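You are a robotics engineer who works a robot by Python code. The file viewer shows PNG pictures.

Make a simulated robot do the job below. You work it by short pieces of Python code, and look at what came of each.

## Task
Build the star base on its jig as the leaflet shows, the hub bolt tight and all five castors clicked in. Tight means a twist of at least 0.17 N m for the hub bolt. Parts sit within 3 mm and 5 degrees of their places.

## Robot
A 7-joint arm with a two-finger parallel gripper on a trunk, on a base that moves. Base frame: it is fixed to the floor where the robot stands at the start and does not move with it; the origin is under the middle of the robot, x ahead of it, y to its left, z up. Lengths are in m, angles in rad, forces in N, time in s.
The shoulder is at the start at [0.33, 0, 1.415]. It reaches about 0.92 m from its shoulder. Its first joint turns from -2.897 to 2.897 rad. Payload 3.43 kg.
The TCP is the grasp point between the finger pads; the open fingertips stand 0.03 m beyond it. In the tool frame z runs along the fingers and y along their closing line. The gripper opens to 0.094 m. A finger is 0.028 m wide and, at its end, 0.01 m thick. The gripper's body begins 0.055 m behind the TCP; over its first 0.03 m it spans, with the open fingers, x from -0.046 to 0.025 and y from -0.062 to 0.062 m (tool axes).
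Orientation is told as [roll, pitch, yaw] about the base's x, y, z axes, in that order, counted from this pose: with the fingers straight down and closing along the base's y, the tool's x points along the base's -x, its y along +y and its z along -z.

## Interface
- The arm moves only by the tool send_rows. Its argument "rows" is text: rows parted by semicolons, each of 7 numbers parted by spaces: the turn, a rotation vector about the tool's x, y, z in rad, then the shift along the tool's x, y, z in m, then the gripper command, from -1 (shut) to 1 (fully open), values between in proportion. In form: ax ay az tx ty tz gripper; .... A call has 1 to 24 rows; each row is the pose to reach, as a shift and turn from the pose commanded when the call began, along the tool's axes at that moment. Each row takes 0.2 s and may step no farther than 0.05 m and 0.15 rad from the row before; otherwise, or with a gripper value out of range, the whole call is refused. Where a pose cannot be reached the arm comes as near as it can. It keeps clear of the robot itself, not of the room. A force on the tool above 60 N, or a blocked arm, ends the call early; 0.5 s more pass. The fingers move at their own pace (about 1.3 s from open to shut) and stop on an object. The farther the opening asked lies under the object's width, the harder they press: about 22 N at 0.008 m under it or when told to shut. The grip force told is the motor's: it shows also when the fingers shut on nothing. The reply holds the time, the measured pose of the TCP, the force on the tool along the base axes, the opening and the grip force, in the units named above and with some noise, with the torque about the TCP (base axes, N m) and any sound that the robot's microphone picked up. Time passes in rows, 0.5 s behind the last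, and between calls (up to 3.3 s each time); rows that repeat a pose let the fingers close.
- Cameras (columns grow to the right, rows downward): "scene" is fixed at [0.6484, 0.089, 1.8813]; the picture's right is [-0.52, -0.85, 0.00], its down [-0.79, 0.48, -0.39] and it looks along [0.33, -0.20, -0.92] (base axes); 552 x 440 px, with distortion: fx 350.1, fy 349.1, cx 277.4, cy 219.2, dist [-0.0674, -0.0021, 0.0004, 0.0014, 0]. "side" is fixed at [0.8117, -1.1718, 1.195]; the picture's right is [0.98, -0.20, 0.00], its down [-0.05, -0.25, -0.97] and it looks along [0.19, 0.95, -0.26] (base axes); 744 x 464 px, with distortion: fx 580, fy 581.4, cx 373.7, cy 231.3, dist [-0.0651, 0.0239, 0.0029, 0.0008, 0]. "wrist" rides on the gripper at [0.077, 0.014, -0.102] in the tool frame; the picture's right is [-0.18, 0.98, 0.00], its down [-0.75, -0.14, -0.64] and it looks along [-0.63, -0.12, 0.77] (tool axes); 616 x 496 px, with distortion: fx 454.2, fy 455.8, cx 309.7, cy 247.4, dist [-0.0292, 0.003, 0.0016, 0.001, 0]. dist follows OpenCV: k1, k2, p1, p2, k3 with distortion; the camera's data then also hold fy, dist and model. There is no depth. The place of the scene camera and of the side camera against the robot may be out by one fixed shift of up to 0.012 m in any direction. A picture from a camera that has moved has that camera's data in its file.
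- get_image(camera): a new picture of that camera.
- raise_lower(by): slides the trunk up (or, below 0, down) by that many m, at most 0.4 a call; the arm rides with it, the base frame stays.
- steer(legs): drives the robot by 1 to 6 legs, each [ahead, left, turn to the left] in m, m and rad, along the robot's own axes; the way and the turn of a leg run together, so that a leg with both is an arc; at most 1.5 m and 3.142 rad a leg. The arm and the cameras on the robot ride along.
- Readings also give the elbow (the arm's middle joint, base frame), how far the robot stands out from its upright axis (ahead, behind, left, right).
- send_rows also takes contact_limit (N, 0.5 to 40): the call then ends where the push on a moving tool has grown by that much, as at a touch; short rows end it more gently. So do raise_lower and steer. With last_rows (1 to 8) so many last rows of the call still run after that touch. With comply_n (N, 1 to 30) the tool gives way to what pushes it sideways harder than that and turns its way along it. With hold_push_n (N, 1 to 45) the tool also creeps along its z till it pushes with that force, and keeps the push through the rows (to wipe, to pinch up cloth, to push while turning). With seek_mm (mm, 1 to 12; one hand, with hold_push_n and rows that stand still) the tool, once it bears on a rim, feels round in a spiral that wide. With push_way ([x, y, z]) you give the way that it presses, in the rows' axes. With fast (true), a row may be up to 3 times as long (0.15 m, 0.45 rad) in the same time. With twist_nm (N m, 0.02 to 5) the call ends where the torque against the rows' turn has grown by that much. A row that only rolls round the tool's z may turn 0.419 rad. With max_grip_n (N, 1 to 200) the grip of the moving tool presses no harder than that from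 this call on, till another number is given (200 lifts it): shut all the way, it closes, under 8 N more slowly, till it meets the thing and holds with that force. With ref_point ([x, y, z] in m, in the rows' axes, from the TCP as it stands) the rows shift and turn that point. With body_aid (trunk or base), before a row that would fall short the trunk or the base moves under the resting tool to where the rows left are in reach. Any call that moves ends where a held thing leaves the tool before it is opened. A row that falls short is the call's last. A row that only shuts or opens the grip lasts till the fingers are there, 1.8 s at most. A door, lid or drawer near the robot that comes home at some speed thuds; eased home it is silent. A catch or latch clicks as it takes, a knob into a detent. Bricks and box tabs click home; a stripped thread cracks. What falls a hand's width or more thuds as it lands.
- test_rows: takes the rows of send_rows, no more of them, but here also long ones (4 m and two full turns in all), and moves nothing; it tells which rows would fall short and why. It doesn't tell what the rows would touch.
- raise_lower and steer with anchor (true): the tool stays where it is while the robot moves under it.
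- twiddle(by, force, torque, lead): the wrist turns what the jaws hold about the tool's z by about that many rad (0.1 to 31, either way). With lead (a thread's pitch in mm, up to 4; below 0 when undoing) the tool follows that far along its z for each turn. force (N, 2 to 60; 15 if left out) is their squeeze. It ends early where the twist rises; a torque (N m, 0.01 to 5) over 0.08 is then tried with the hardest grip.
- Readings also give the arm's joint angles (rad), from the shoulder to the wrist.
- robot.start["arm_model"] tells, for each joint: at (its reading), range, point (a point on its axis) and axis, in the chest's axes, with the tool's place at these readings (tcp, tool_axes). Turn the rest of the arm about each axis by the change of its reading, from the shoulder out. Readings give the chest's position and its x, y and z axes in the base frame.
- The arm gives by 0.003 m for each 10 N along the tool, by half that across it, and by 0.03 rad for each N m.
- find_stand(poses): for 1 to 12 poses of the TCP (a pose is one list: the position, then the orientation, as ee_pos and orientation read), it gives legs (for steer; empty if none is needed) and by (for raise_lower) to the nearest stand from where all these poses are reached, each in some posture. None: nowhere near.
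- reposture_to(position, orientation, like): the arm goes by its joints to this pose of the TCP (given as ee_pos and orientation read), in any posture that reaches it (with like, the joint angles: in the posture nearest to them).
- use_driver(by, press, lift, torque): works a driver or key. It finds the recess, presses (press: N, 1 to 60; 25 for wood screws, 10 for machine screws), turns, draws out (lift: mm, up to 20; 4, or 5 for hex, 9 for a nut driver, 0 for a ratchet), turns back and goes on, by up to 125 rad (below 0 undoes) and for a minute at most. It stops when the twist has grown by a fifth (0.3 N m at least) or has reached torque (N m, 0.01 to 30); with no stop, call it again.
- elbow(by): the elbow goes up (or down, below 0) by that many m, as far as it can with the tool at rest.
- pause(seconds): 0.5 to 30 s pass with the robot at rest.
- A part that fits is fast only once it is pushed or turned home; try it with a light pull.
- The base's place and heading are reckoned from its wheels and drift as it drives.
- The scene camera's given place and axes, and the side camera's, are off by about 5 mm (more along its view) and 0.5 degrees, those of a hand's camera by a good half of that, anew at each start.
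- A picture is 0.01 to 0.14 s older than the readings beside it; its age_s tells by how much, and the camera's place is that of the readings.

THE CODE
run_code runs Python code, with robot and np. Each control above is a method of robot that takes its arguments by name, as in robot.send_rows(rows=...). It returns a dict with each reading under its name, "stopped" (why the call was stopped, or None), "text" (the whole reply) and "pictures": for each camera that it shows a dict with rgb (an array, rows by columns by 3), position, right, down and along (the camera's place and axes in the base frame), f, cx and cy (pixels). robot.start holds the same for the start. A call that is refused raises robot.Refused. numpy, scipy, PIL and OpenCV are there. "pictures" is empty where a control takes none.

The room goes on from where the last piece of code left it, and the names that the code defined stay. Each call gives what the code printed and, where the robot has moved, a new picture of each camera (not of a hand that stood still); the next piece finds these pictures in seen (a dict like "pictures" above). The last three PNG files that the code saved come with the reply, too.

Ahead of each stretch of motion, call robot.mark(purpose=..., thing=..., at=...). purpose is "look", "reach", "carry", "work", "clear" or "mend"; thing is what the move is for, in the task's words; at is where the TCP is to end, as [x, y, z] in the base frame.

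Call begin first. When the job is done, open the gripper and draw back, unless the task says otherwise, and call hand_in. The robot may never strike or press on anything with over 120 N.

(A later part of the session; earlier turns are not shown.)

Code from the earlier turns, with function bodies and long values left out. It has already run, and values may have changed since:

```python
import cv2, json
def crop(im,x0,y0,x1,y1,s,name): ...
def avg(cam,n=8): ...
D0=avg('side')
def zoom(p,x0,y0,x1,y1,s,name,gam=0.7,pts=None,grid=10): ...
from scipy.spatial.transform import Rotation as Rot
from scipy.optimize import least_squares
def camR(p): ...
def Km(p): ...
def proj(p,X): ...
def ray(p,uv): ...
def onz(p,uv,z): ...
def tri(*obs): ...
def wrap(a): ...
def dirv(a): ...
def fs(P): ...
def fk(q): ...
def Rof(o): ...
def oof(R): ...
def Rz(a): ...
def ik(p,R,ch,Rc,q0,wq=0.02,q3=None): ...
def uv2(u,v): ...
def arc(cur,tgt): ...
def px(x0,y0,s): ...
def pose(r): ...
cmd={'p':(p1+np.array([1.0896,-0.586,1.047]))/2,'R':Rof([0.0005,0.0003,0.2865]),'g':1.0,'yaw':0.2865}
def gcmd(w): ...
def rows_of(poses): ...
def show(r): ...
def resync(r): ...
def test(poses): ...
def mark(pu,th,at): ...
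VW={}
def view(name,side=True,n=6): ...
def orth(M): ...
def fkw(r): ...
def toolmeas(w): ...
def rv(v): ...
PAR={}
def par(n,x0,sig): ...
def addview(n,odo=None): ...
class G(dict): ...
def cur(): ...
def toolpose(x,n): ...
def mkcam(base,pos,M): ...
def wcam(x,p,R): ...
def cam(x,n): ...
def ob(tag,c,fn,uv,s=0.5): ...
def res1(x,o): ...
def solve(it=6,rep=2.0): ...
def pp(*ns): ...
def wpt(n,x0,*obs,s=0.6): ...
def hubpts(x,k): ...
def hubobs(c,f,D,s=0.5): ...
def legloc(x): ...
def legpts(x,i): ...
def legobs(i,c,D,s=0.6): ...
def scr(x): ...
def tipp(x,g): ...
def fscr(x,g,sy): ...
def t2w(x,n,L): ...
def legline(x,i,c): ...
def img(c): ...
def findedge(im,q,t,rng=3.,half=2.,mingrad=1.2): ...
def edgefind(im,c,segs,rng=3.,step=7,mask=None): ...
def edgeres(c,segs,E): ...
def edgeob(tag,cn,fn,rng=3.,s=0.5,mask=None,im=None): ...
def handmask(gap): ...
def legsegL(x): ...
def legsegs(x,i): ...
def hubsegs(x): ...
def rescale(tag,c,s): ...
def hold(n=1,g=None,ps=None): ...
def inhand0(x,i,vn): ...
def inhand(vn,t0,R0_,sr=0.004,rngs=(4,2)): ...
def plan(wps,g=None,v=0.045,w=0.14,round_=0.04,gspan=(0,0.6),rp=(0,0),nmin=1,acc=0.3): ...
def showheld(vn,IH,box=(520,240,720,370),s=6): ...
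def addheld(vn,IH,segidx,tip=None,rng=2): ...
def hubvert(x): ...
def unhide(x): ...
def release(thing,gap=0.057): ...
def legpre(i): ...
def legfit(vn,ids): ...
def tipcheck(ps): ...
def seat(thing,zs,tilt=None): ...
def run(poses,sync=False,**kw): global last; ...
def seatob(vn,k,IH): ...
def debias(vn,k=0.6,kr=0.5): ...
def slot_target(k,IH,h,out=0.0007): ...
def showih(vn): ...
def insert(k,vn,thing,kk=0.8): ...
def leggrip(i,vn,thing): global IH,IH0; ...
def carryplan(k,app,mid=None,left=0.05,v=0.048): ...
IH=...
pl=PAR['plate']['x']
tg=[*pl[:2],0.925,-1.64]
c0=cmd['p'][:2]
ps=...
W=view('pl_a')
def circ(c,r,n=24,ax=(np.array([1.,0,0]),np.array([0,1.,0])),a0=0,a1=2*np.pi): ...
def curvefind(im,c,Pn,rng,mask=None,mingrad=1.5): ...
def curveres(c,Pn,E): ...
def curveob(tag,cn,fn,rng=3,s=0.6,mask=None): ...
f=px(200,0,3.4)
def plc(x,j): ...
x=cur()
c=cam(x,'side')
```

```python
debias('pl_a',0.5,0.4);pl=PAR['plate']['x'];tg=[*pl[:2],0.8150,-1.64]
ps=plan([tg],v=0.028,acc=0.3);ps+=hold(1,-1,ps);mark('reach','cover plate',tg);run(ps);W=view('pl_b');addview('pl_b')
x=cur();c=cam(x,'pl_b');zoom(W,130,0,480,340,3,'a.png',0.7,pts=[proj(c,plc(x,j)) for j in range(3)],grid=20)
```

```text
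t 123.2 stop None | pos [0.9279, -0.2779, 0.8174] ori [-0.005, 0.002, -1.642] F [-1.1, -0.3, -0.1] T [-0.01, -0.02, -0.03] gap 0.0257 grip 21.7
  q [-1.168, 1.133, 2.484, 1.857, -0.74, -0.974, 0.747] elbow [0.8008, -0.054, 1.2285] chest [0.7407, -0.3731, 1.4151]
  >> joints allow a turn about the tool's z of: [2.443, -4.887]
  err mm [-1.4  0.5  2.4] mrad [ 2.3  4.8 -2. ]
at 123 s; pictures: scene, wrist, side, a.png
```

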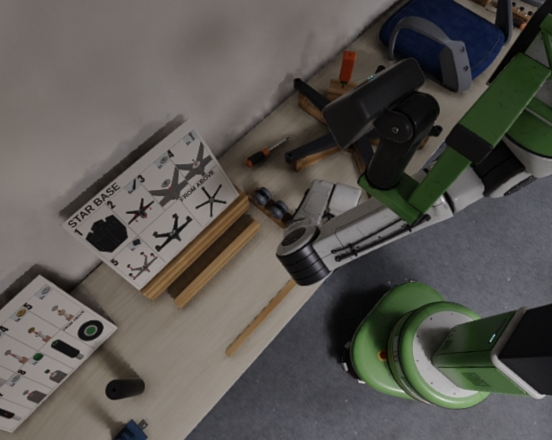

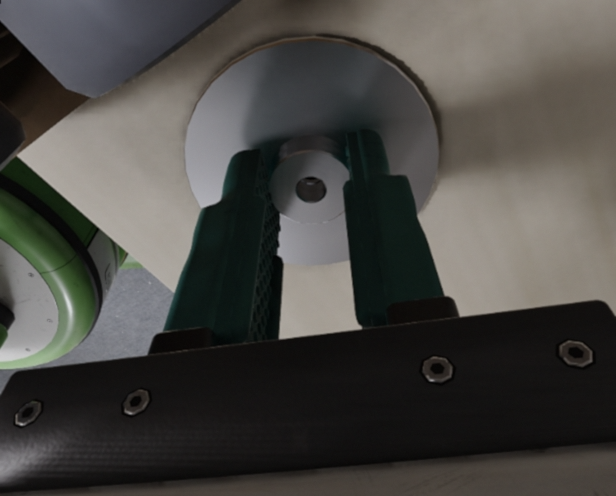

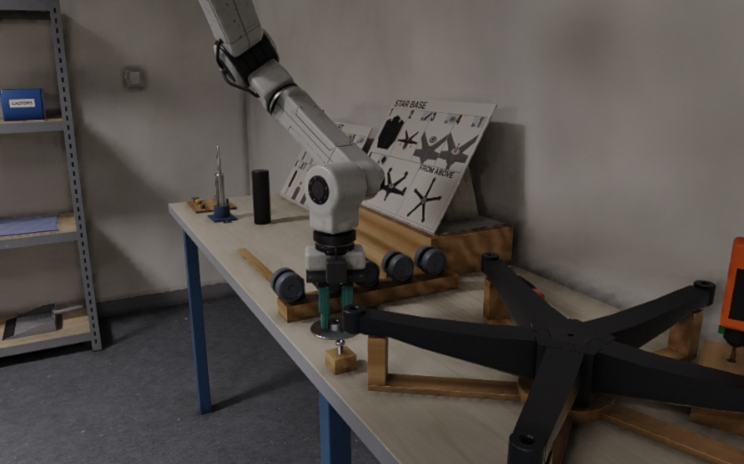

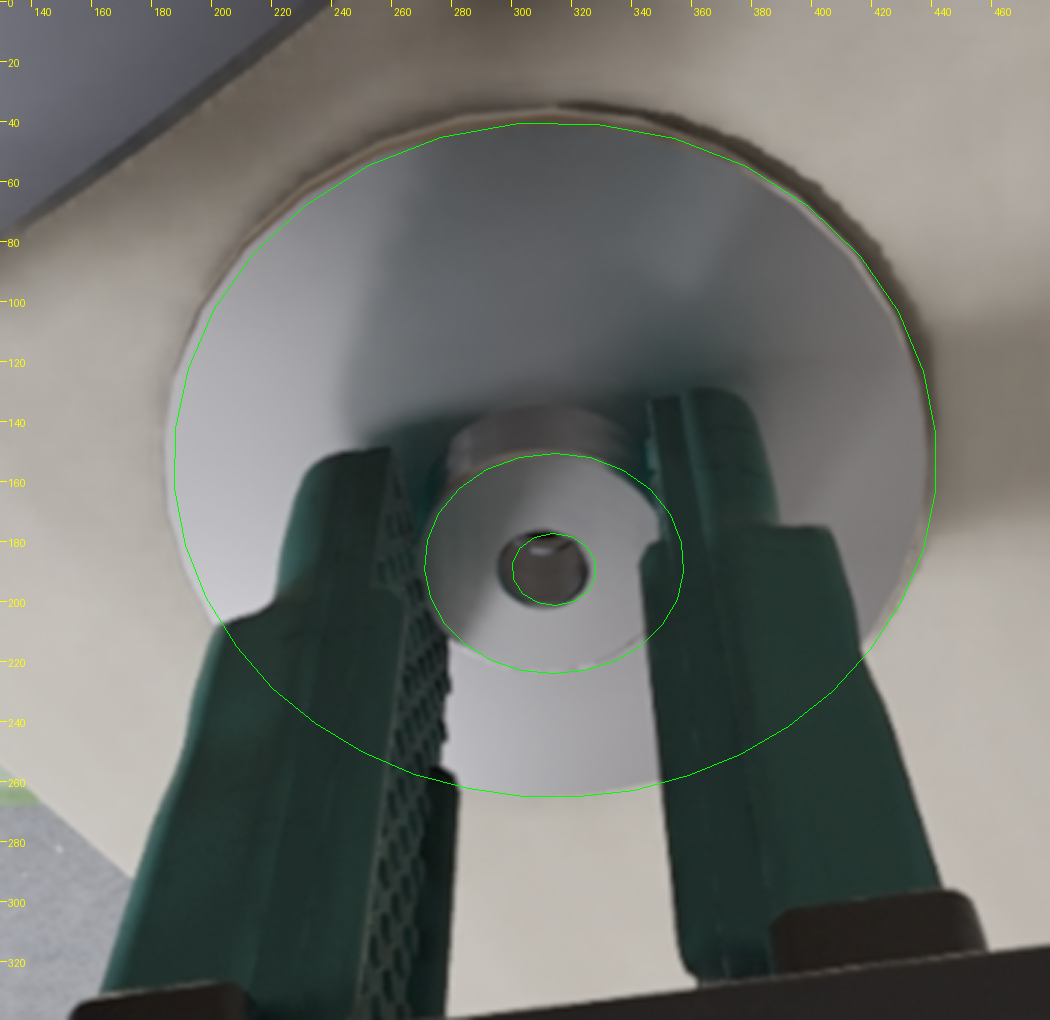

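```python
def plate_ih(vn,t0,R0_):
    x=cur();ct=cam(x,'tool');d_=x['pld'];hm=handmask(.0257);d=np.zeros(5)
    def cs(d):
        R=rv([d[3],d[4],0])@R0_;return [circ([0,0,-d_[3] if j==2 else 0],d_[j]+(0.0003 if j==1 else 0),n=[30,20,60][j])@R.T+t0+d[:3] for j in range(3)]
    for rng in(5,2):
        Es=[curvefind(img(vn),ct,P_,rng,hm) for P_ in cs(d)]
        fr=lambda d:np.concatenate([curveres(ct,P_,E) for P_,E in zip(cs(d),Es)])
        d=least_squares(lambda d:np.r_[fr(d)/0.7,d[:2]/.002,d[2]/.0005,d[3:]/0.005],d,loss='soft_l1',x_scale=1e-3).x
    print('plate in hand',((t0+d[:3])*1e3).round(1),(d*1e3).round(1),np.sqrt(np.mean(fr(d)**2)));return t0+d[:3],R0_
x=cur();pm,Rm=toolpose(x,'pl_b');PH=plate_ih('pl_b',Rm.T@(x['plate']-pm),Rm.T@Rz(-1.64))
def level_target(IHx,o,a):
    R=rv([0,0,a])@IHx[1].T;p=np.array(o)-R@IHx[0];yaw=a+wrap(oof(R)[2]-a);tilt=Rot.from_matrix(R@Rof([0,0,yaw]).T).as_rotvec();return p,yaw,tilt[:2]
debias('pl_b',0.4,0.4)
H=x['hub'];p,yaw,tilt=level_target(PH,H[:3]+[0,0,0.0137+0.006],-0.9);c0=cmd['p'][:2]
ps=plan([[*c0,0.92,cmd['yaw']],[*(c0+0.2*(p[:2]-c0)),0.955,-1.5],[*p[:2],0.95,yaw],[*p,yaw]],v=0.04,rp=tilt,acc=0.22);test(ps)
mark('carry','cover plate',p);run(ps);W=view('pl_c');addview('pl_c');PH=plate_ih('pl_c',*PH)
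x=cur();c=cam(x,'pl_c');zoom(W,100,0,520,340,2.8,'a.png',0.5,pts=[proj(c,s) for s in hubsegs(x)],grid=20)
zoom(W['side'],520,270,630,370,9,'b.png',0.5)
```

```text
plate in hand [-0.1  0.1 22.8] [ 0.5 -0.9 -0.  -0.5 -1.7] 0.7569073002379303
17 rows: every row is in reach
t 127.1 stop None | pos [1.1986, -0.5499, 0.9127] ori [-0.008, -0.001, -0.902] F [-0.2, -1.0, -1.7] T [0.0, -0.03, -0.01] gap 0.0256 grip 21.9
  q [-0.164, 0.89, 1.511, 1.29, -0.906, -1.442, 0.038] elbow [1.0161, -0.2796, 1.1844] chest [0.7408, -0.3732, 1.4151]
  >> joints allow a turn about the tool's z of: [3.142, -3.491]
  err mm [-0.4  0.5  0.5] mrad [-5.2 -0.  -0.6]
plate in hand [ 0.5  0.  22. ] [ 0.6 -0.  -0.8  4.2  0.7] 0.5539338648181877
at 127 s; pictures: scene, wrist, side, a.png, b.png
```

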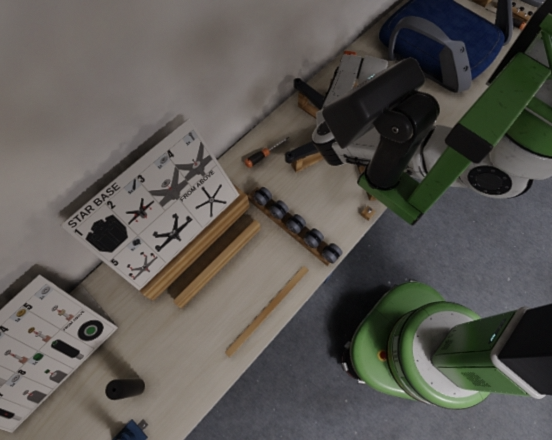

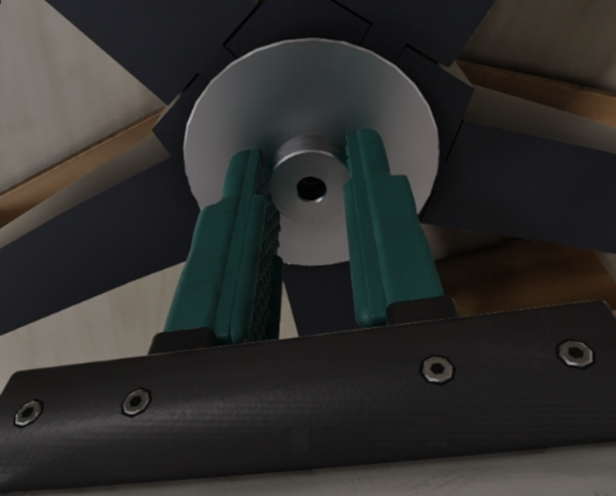

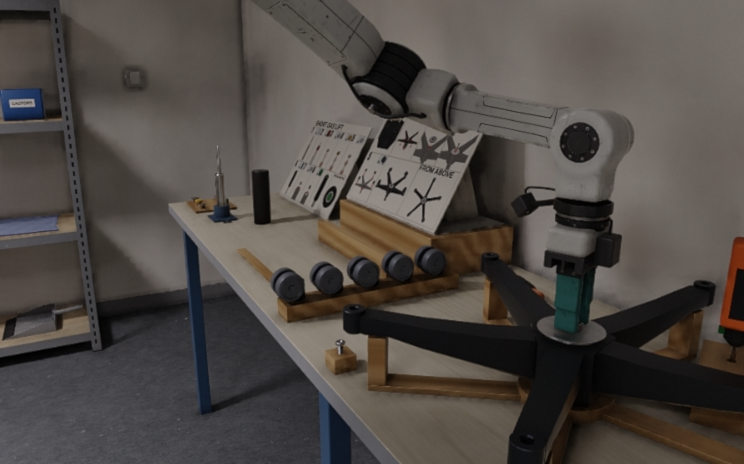

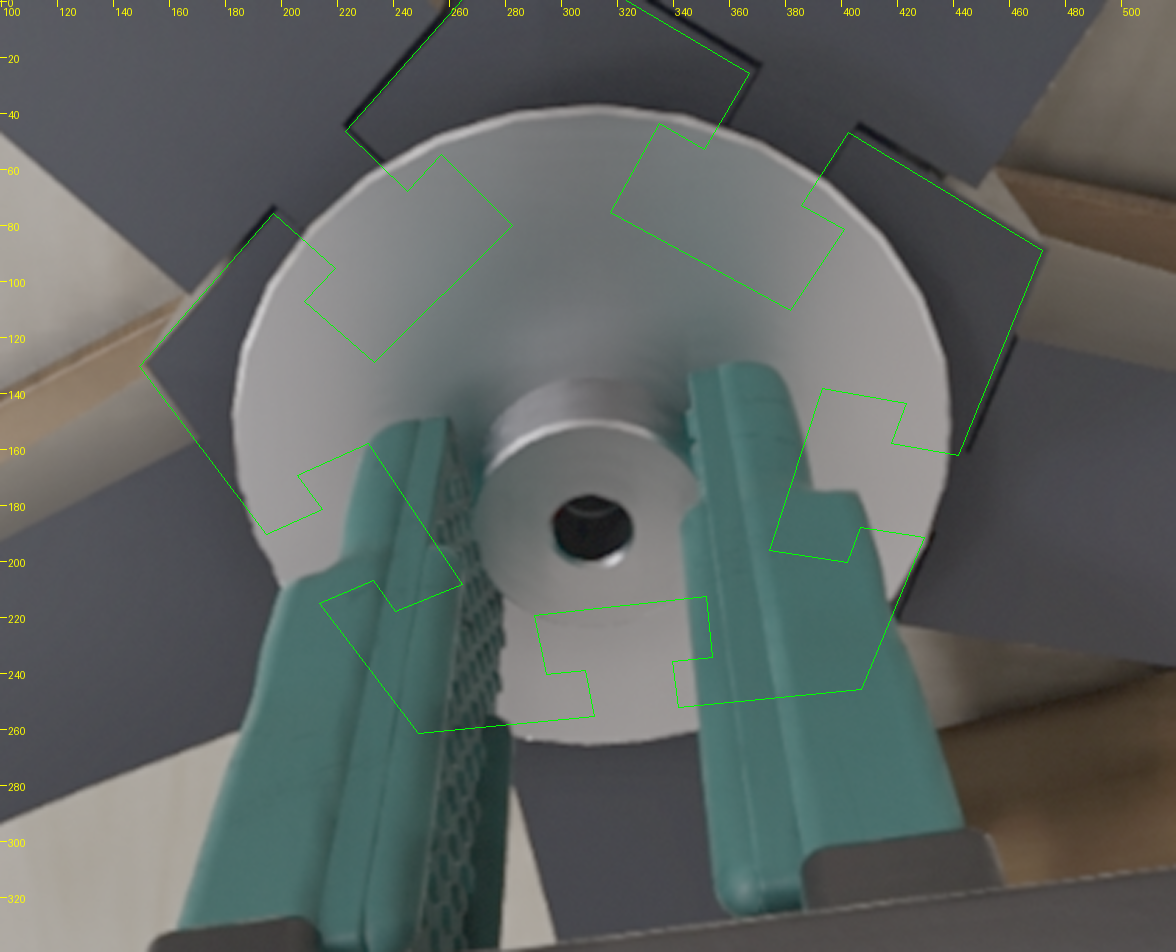

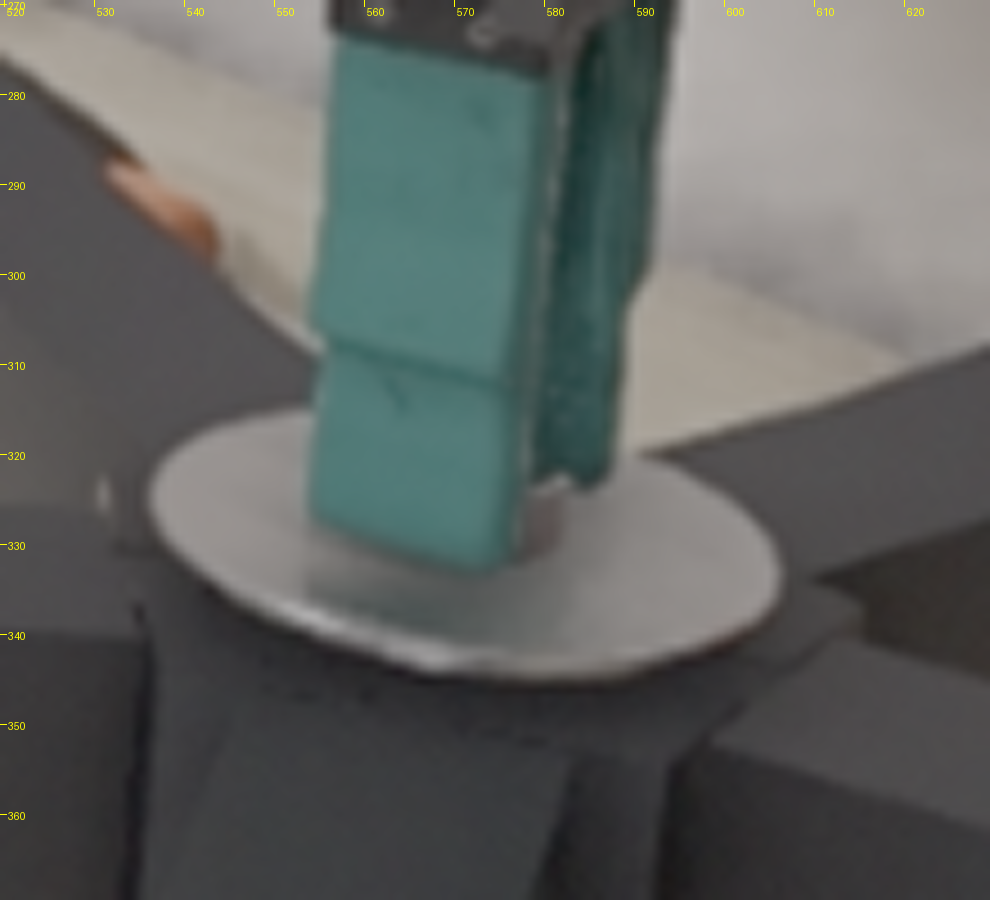

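```python
hubobs('pl_c',px(100,0,2.8),{2:{8:(144,365),1:(277,213),0:(350,128)},1:{1:(754,69),0:(853,130)},0:{8:(1046,247),1:(964,450),0:(929,533)}},0.8)
solve(3);pp('hub','v_pl_c','hubd')
x=cur();pm,Rm=toolpose(x,'pl_c');PH=(np.array([0.0002,0,0.0224]),PH[1]);o=pm+Rm@PH[0];print('plate-hub',((o-x['hub'][:3])*1e3).round(2))
p,yaw,tilt=level_target(PH,x['hub'][:3]+[0,0,0.0137],-0.9)
pt=cmd['p']-(o-x['hub'][:3])*[1,1,0]
ps=plan([[*pt[:2],pt[2]-0.003,yaw],[*pt[:2],p[2]-0.003,yaw]],v=0.0012,rp=tilt+[0.003,0],acc=0.7,round_=0)
mark('carry','cover plate',p);run(ps,contact_limit=3);W=view('pl_d');addview('pl_d')
x=cur();c=cam(x,'pl_d');zoom(W,100,0,520,340,2.8,'a.png',0.5,pts=[proj(c,s) for s in hubsegs(x)]+[proj(c,circ(x['hub'][:3]+[0,0,h],r,48)) for h,r in[(0.003,.0425),(.0137,.0138),(.0137,.0048)]],grid=20)
```

```text
hub [1199.1 -550.4  869.7  304. ] +- [0.2 0.2 0.2 1.7]
v_pl_c [-0.3 -0.3  0.1 -0.1 -0.1 -0.4] +- [0.2 0.2 0.3 1.  1.  0.9]
hubd [45.8  6.4 37.  12.1 26.1 71. ] +- [0.1 0.1 0.1 0.1 0.1 0.7]
plate-hub [-0.64 -0.41 21.05]
t 129.2 stop stopped in row 8: the force on the tool changed by as much as was asked; the commanded pose now lies on the row's line, as far along as the tool got | pos [1.2002, -0.5502, 0.9053] ori [-0.001, 0.002, -0.905] F [-0.2, -0.1, -1.9] T [-0.04, 0.01, -0.03] gap 0.0256 grip 22.4
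  q [-0.155, 0.885, 1.51, 1.269, -0.895, -1.431, 0.045] elbow [1.0168, -0.2861, 1.1812] chest [0.7409, -0.3732, 1.4151]
  >> joints allow a turn about the tool's z of: [3.142, -3.491]
  >> stopped in row 8: the force on the tool changed by as much as was asked; the commanded pose now lies on the row's line, as far along as the tool got
  err mm [ 0.6 -0.2  0. ] mrad [-0.9 -3.7 -3.6]
at 129 s; pictures: scene, wrist, side, a.png
```

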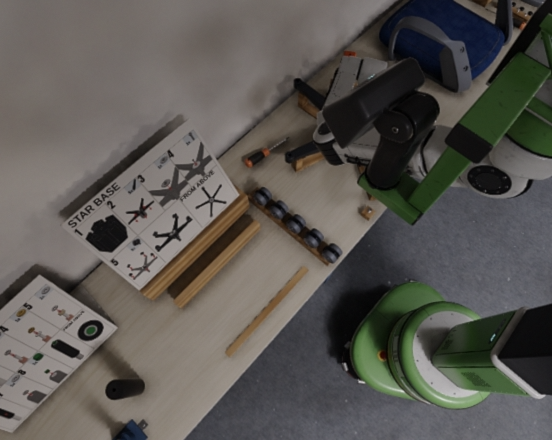

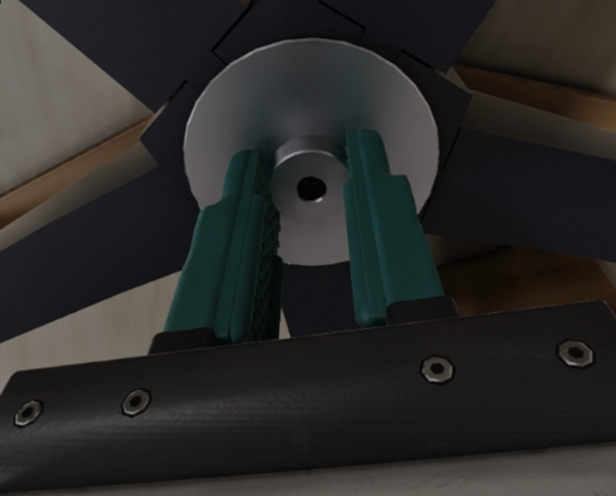

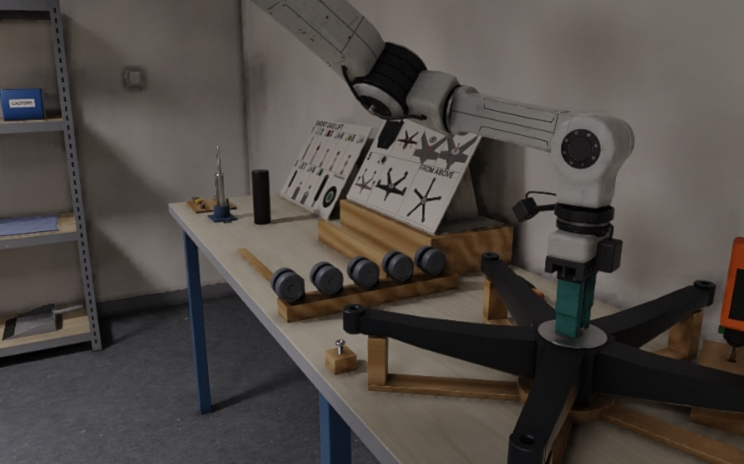

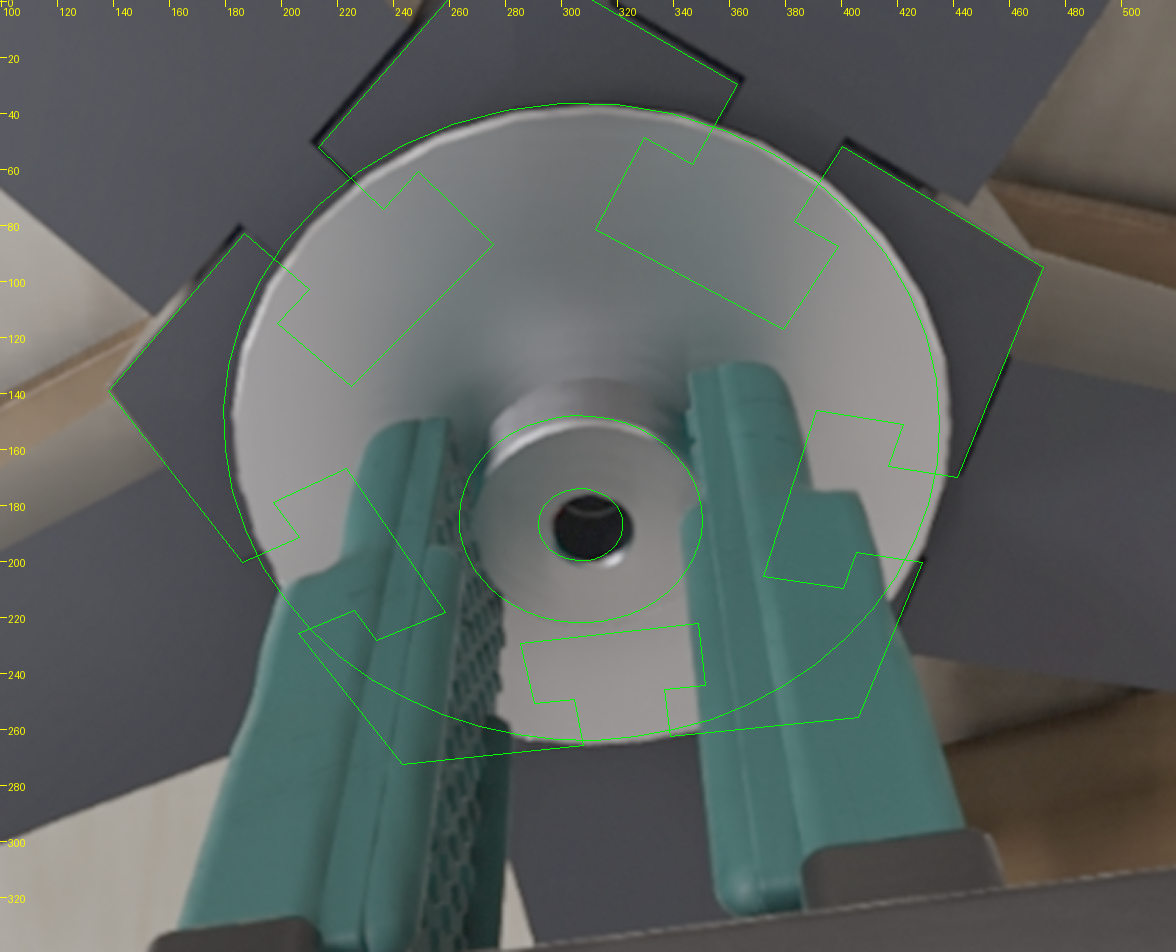

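```python
hubobs('pl_d',px(100,0,2.8),{2:{8:(110,387),1:(245,232),0:(319,146)},1:{1:(738,81),0:(842,146)},0:{8:(1043,264)}},0.8)
solve(3);x=cur();pm,Rm=toolpose(x,'pl_d');o=pm+Rm@PH[0];print('plate-hub',((o-x['hub'][:3])*1e3).round(2))
pt=cmd['p']-(o-x['hub'][:3])*[1,1,0]*0.95
mark('work','cover plate',pt);run([((pt+cmd['p'])/2,cmd['R'],-1,cmd['yaw']),(pt,cmd['R'],-1,cmd['yaw'])]);W=view('pl_e');addview('pl_e')
def shiftim(a,b,box):
    x0,y0,x1,y1=box;A=a['f32'].mean(2).astype(np.float32);B=b['f32'].mean(2).astype(np.float32)
    M=np.array([[1,0,x0],[0,1,y0]],np.float32);cc,M=cv2.findTransformECC(A[y0:y1,x0:x1],B,M,cv2.MOTION_TRANSLATION,(3,100,1e-6),None,3);return M[:,2]-[x0,y0],cc
print(shiftim(VW['pl_d'],W,(110,90,175,190)),shiftim(VW['pl_d'],W,(440,60,500,150)))
x=cur();c=cam(x,'pl_e');zoom(W,100,0,520,340,2.8,'a.png',0.5,pts=[proj(c,s) for s in hubsegs(x)]+[proj(c,circ(x['hub'][:3]+[0,0,h],r,48)) for h,r in[(0.003,.0425),(.0137,.0138),(.0137,.0048)]],grid=20)
```

```text
plate-hub [ 1.31  0.15 14.23]
t 129.6 stop None | pos [1.1998, -0.5497, 0.9081] ori [0.001, 0.002, -0.905] F [-0.1, 0.9, -2.0] T [0.02, 0.01, 0.01] gap 0.0256 grip 21.5
  q [-0.157, 0.885, 1.511, 1.276, -0.895, -1.435, 0.042] elbow [1.015, -0.2839, 1.1809] chest [0.7409, -0.3732, 1.4151]
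  >> joints allow a turn about the tool's z of: [3.142, -3.491]
  err mm [1.4 0.5 2.8] mrad [ 0.4 -5.2 -3.6]
(array([ 4.5062, -0.756 ]), 0.996850896179391) (array([ 2.4274, -0.3302]), 0.993206059151136)
at 130 s; pictures: scene, wrist, side, a.png
```

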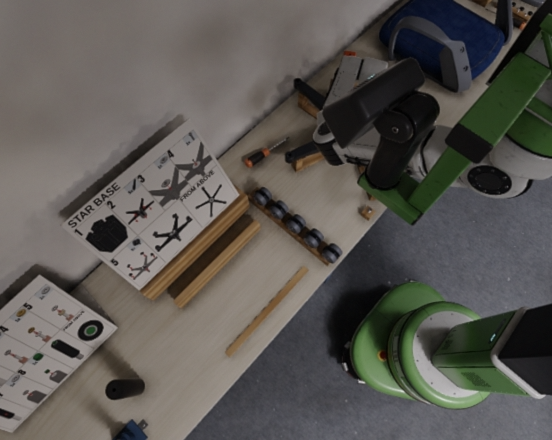

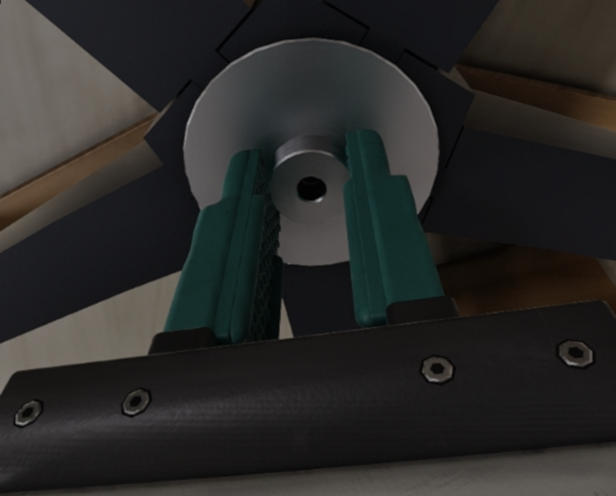

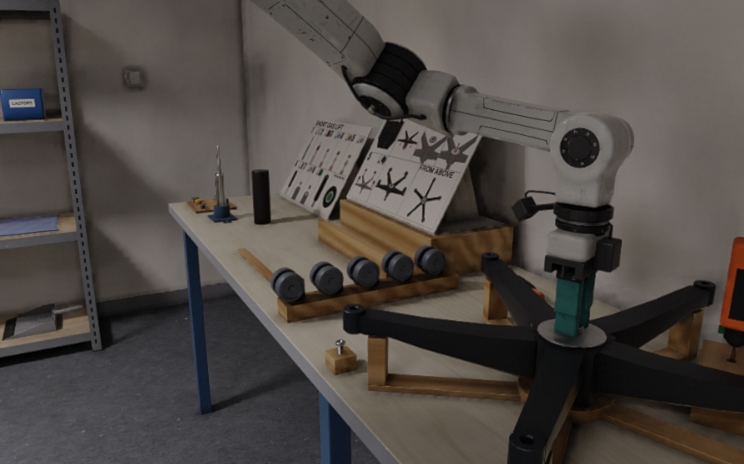

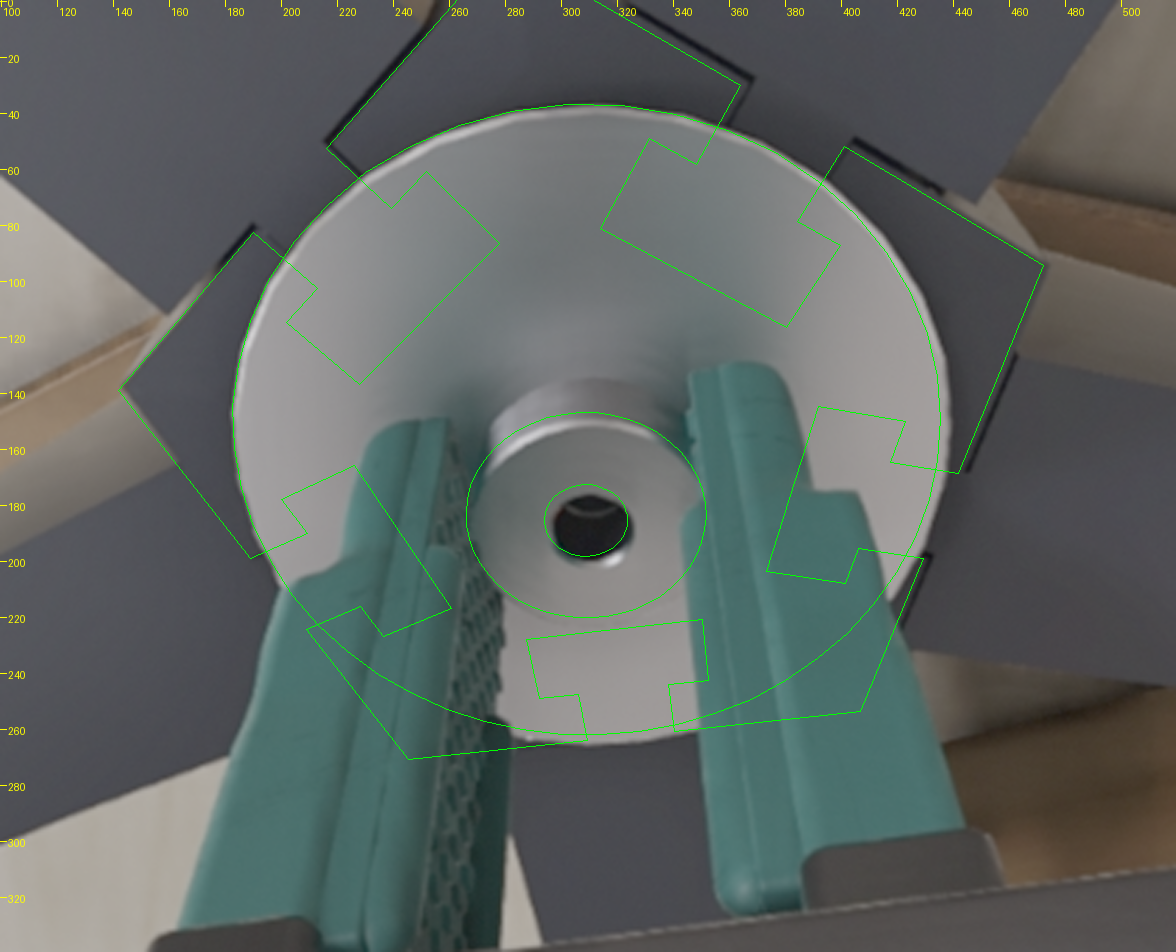

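```python
hubobs('pl_e',px(100,0,2.8),{2:{8:(123,385),1:(257,231),0:(330,146)},1:{1:(747,81),0:(850,145)},0:{8:(1049,263)}},0.8)
solve(3);x=cur();pm,Rm=toolpose(x,'pl_e');o=pm+Rm@PH[0];e=o-x['hub'][:3];print('plate-hub',(e*1e3).round(2))
pt=cmd['p']-e*[0.6,0.6,0]-[0,0,0.0018]
run([((pt+cmd['p'])/2,cmd['R'],-1,cmd['yaw']),(pt,cmd['R'],-1,cmd['yaw'])]);release('cover plate',0.05);W=view('pl_f');addview('pl_f')
print(shiftim(VW['pl_e'],W,(110,90,170,170)),shiftim(VW['pl_e'],W,(445,60,500,140)),shiftim(VW['pl_e'],W,(290,168,332,208)),shiftim(VW['pl_e'],W,(250,30,350,60)))
x=cur();c=cam(x,'pl_f');zoom(W,100,0,520,340,2.8,'a.png',0.5,pts=[proj(c,s) for s in hubsegs(x)]+[proj(c,circ(x['hub'][:3]+[0,0,h],r,48)) for h,r in[(0.003,.0425),(.0137,.0138),(.0137,.0048)]],grid=20)
zoom(VW['leg6d'],0,70,220,400,3.5,'b.png',0.6,grid=20);zoom(VW['leg3c'],400,10,616,320,3.5,'c.png',0.6,grid=20)
```

```text
plate-hub [ 0.19  0.05 15.64]
t 130.4 stop None | pos [1.1994, -0.5495, 0.9074] ori [-0.001, 0.002, -0.903] F [-0.3, 0.0, -1.6] T [-0.01, 0.02, -0.03] gap 0.0256 grip 22.7
  q [-0.161, 0.883, 1.513, 1.276, -0.894, -1.433, 0.044] elbow [1.015, -0.2839, 1.1809] chest [0.7408, -0.3732, 1.4151]
  >> joints allow a turn about the tool's z of: [3.142, -3.491]
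  err mm [1.1 0.7 3.9] mrad [-0.9 -3.7 -1.6]
t 131.3 stop None | pos [1.1981, -0.551, 0.9068] ori [-0.001, 0.002, -0.905] F [0.1, -0.4, -0.6] T [0.04, 0.01, -0.02] gap 0.0495 grip 0.1
  q [-0.157, 0.881, 1.511, 1.276, -0.894, -1.433, 0.042] elbow [1.015, -0.2839, 1.1809] chest [0.7408, -0.3732, 1.4151]
  >> mean force: [0.1, -0.02, -0.09]
  >> joints allow a turn about the tool's z of: [3.142, -3.491]
  err mm [-0.2 -0.8  3.3] mrad [-0.9 -3.7 -3.6]
(array([1.5684, 2.8298]), 0.9939018295251336) (array([3.7659, 2.881 ]), 0.9897148260229697) (array([0.9911, 0.1252]), 0.9728986635599549) (array([ 1.1479, -0.1159]), 0.9975316309403394)
at 131 s; pictures: scene, wrist, side, a.png, b.png, c.png
```

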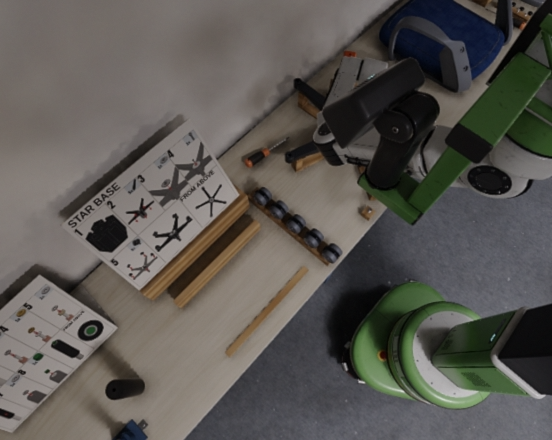

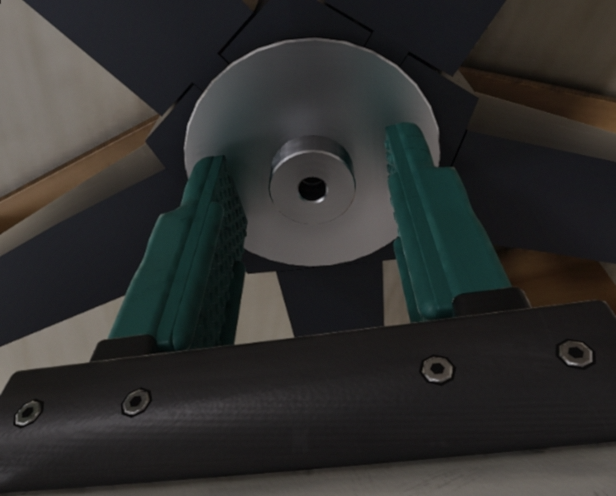

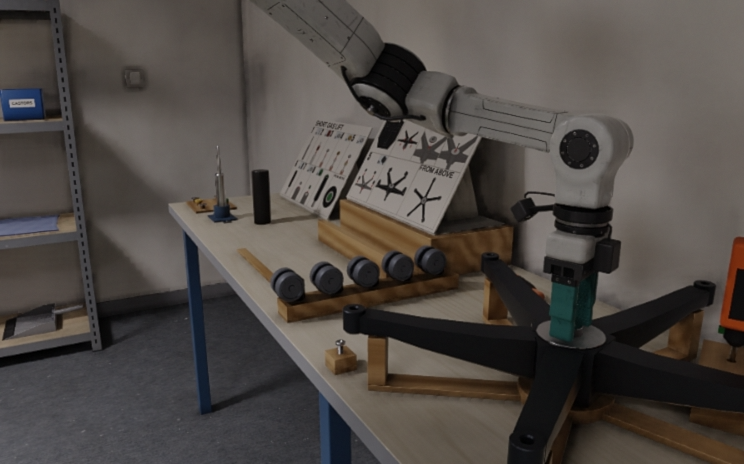

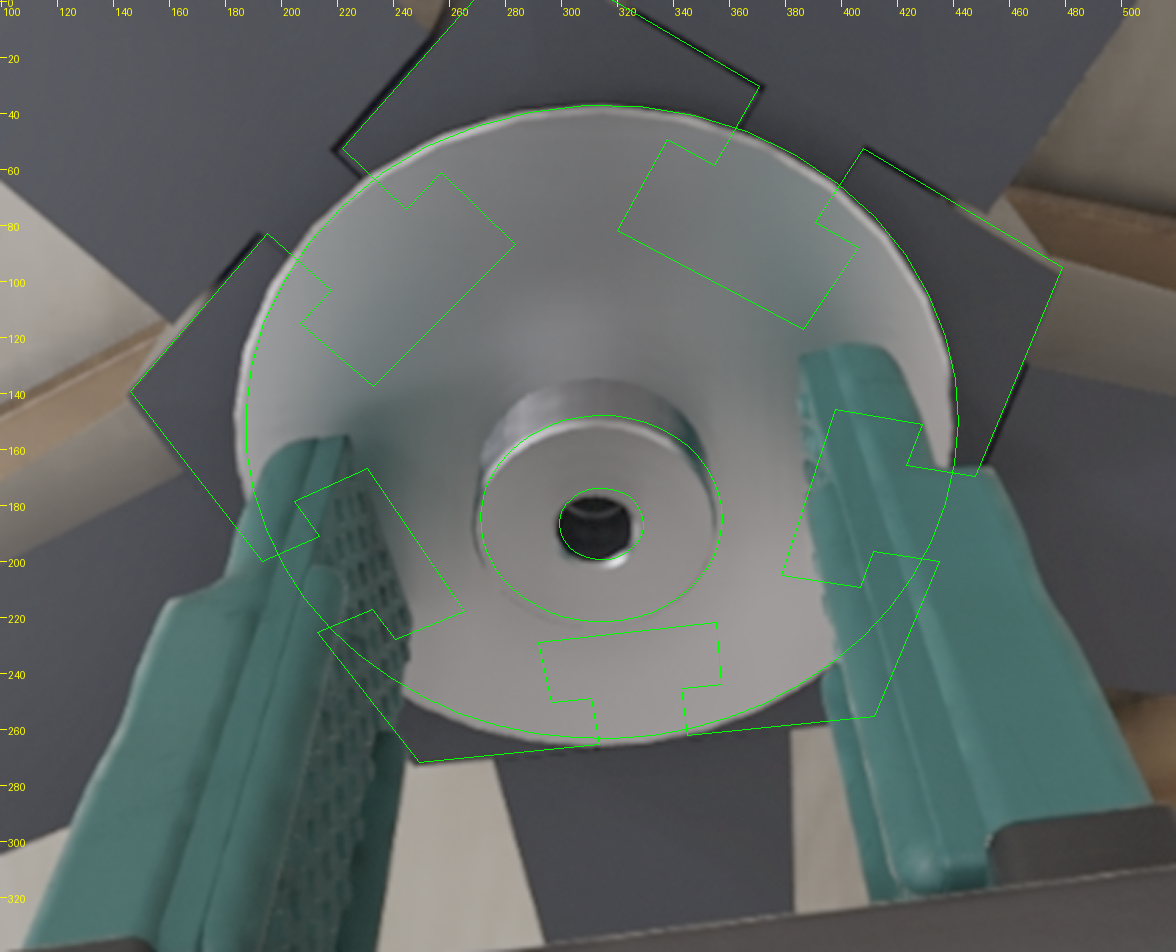

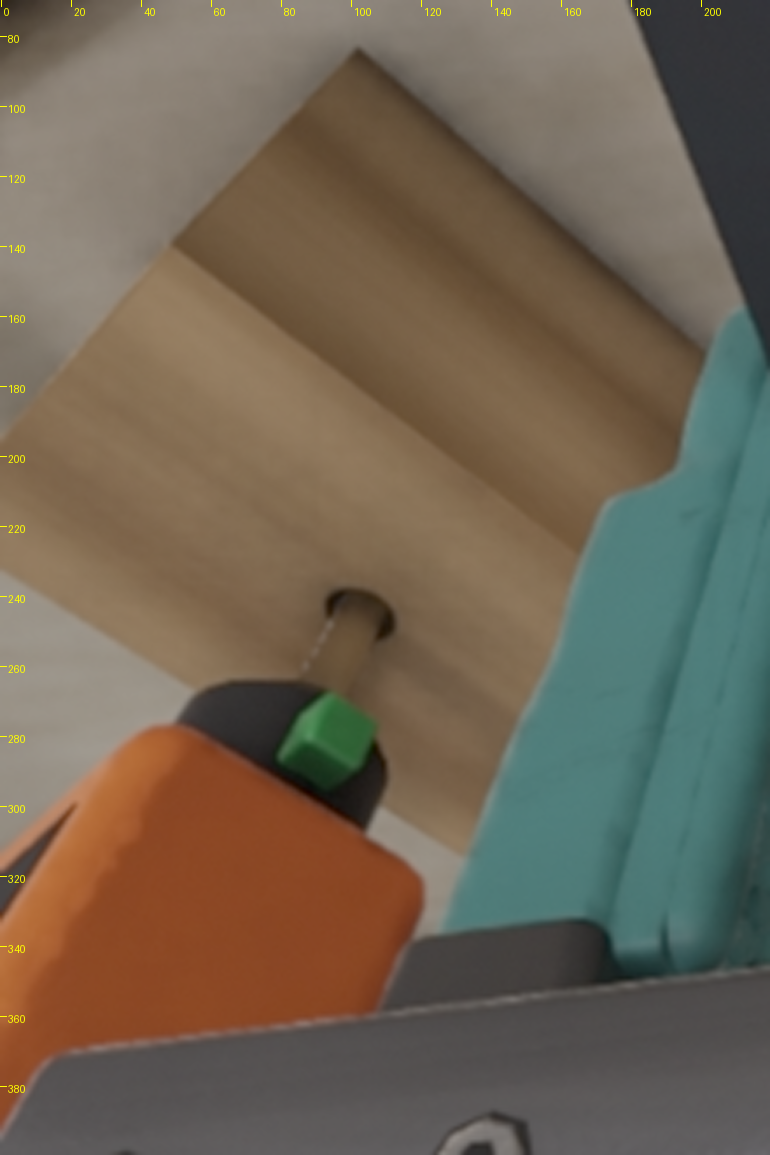

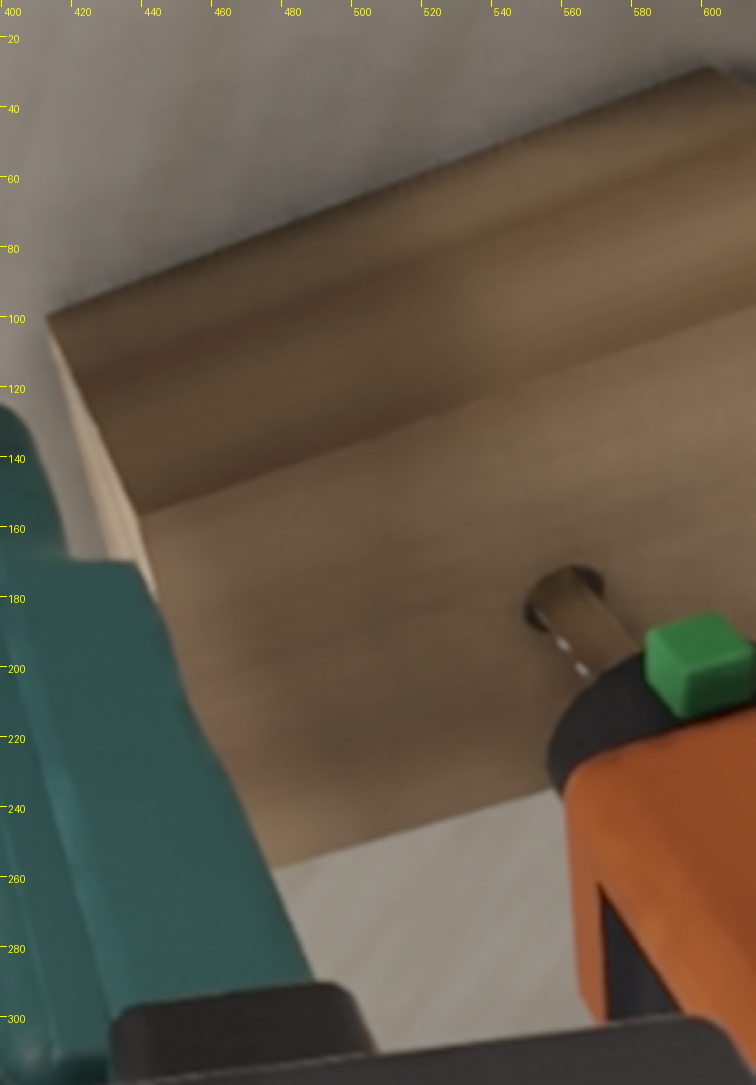

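```python
hubobs('pl_f',px(100,0,2.8),{2:{8:(127,393),1:(263,238),0:(337,152)},1:{1:(756,87),0:(860,152)},0:{8:(1060,271)},3:{8:(416,766)}},0.8)
solve(2);debias('pl_f',0.7,0.6)
b=PAR['bolt']['x'];yb=-1.27;tg=[*b[:2],0.868,yb];c0=cmd['p'][:2]
ps=plan([[*c0,0.955,cmd['yaw']],[*(b[:2]+[0.0,0.005]),0.96,yb],tg],g=gcmd(0.032),gspan=(0.25,0.7),v=0.042,acc=0.3);test(ps+[(np.array([*b[:2],0.845]),*ps[-1][1:])])
print(np.array([q[0] for q in ps]))
```

```text
14 rows: every row is in reach
[[ 1.1983 -0.5504  0.9177]
 [ 1.1948 -0.5486  0.9416]
 [ 1.1664 -0.5341  0.9553]
 [ 1.1303 -0.5156  0.9562]
 [ 1.0941 -0.4971  0.9569]
 [ 1.0579 -0.4785  0.9575]
 [ 1.0217 -0.46    0.9582]
 [ 0.9855 -0.4415  0.9588]
 [ 0.9493 -0.423   0.9591]
 [ 0.9203 -0.4091  0.941 ]
 [ 0.9183 -0.4101  0.9045]
 [ 0.9183 -0.4114  0.8802]
 [ 0.9183 -0.4121  0.868 ]]
at 131 s; pictures: scene, wrist, side
```

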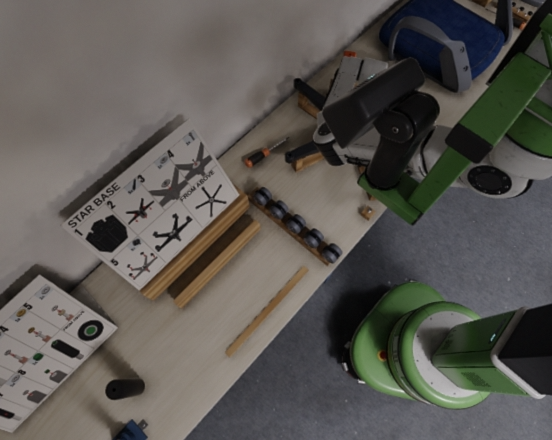

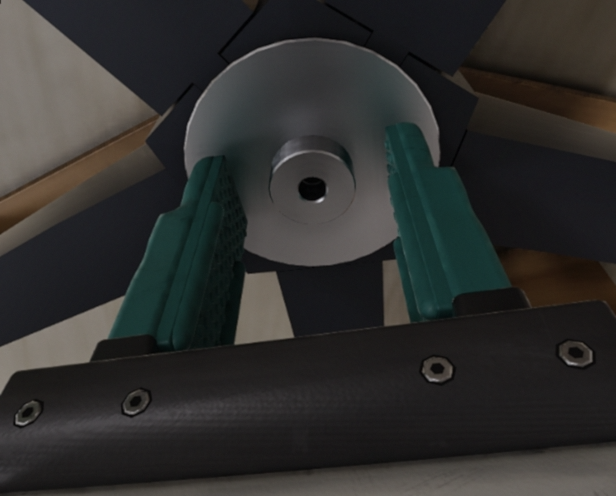

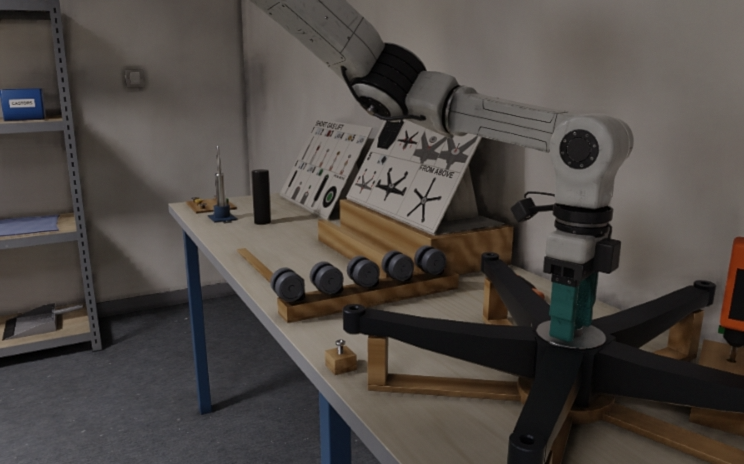

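```python
mark('reach','hub bolt',tg);run(ps);W=view('bo_a');addview('bo_a')
x=cur();c=cam(x,'bo_a');zoom(W,240,70,380,210,7,'a.png',0.7,pts=[proj(c,x['bolt'])]+[proj(c,circ(x['bolt']-[0,0,h],r)) for h,r in[(0.001,.007),(0.005,.007)]])
```

```text
t 134.4 stop None | pos [0.9172, -0.4145, 0.8682] ori [0.001, -0.001, -1.27] F [-0.3, -0.6, -0.2] T [0.0, -0.03, -0.01] gap 0.0315 grip 0.0
  q [-0.953, 0.972, 2.395, 2.089, -0.616, -1.321, 0.019] elbow [0.8592, -0.1057, 1.1842] chest [0.7404, -0.3721, 1.4159]
  >> joints allow a turn about the tool's z of: [3.491, -3.665]
  err mm [-1.1 -2.4  0.2] mrad [-0.7 -1.3  0. ]
at 134 s; pictures: scene, wrist, side, a.png
```

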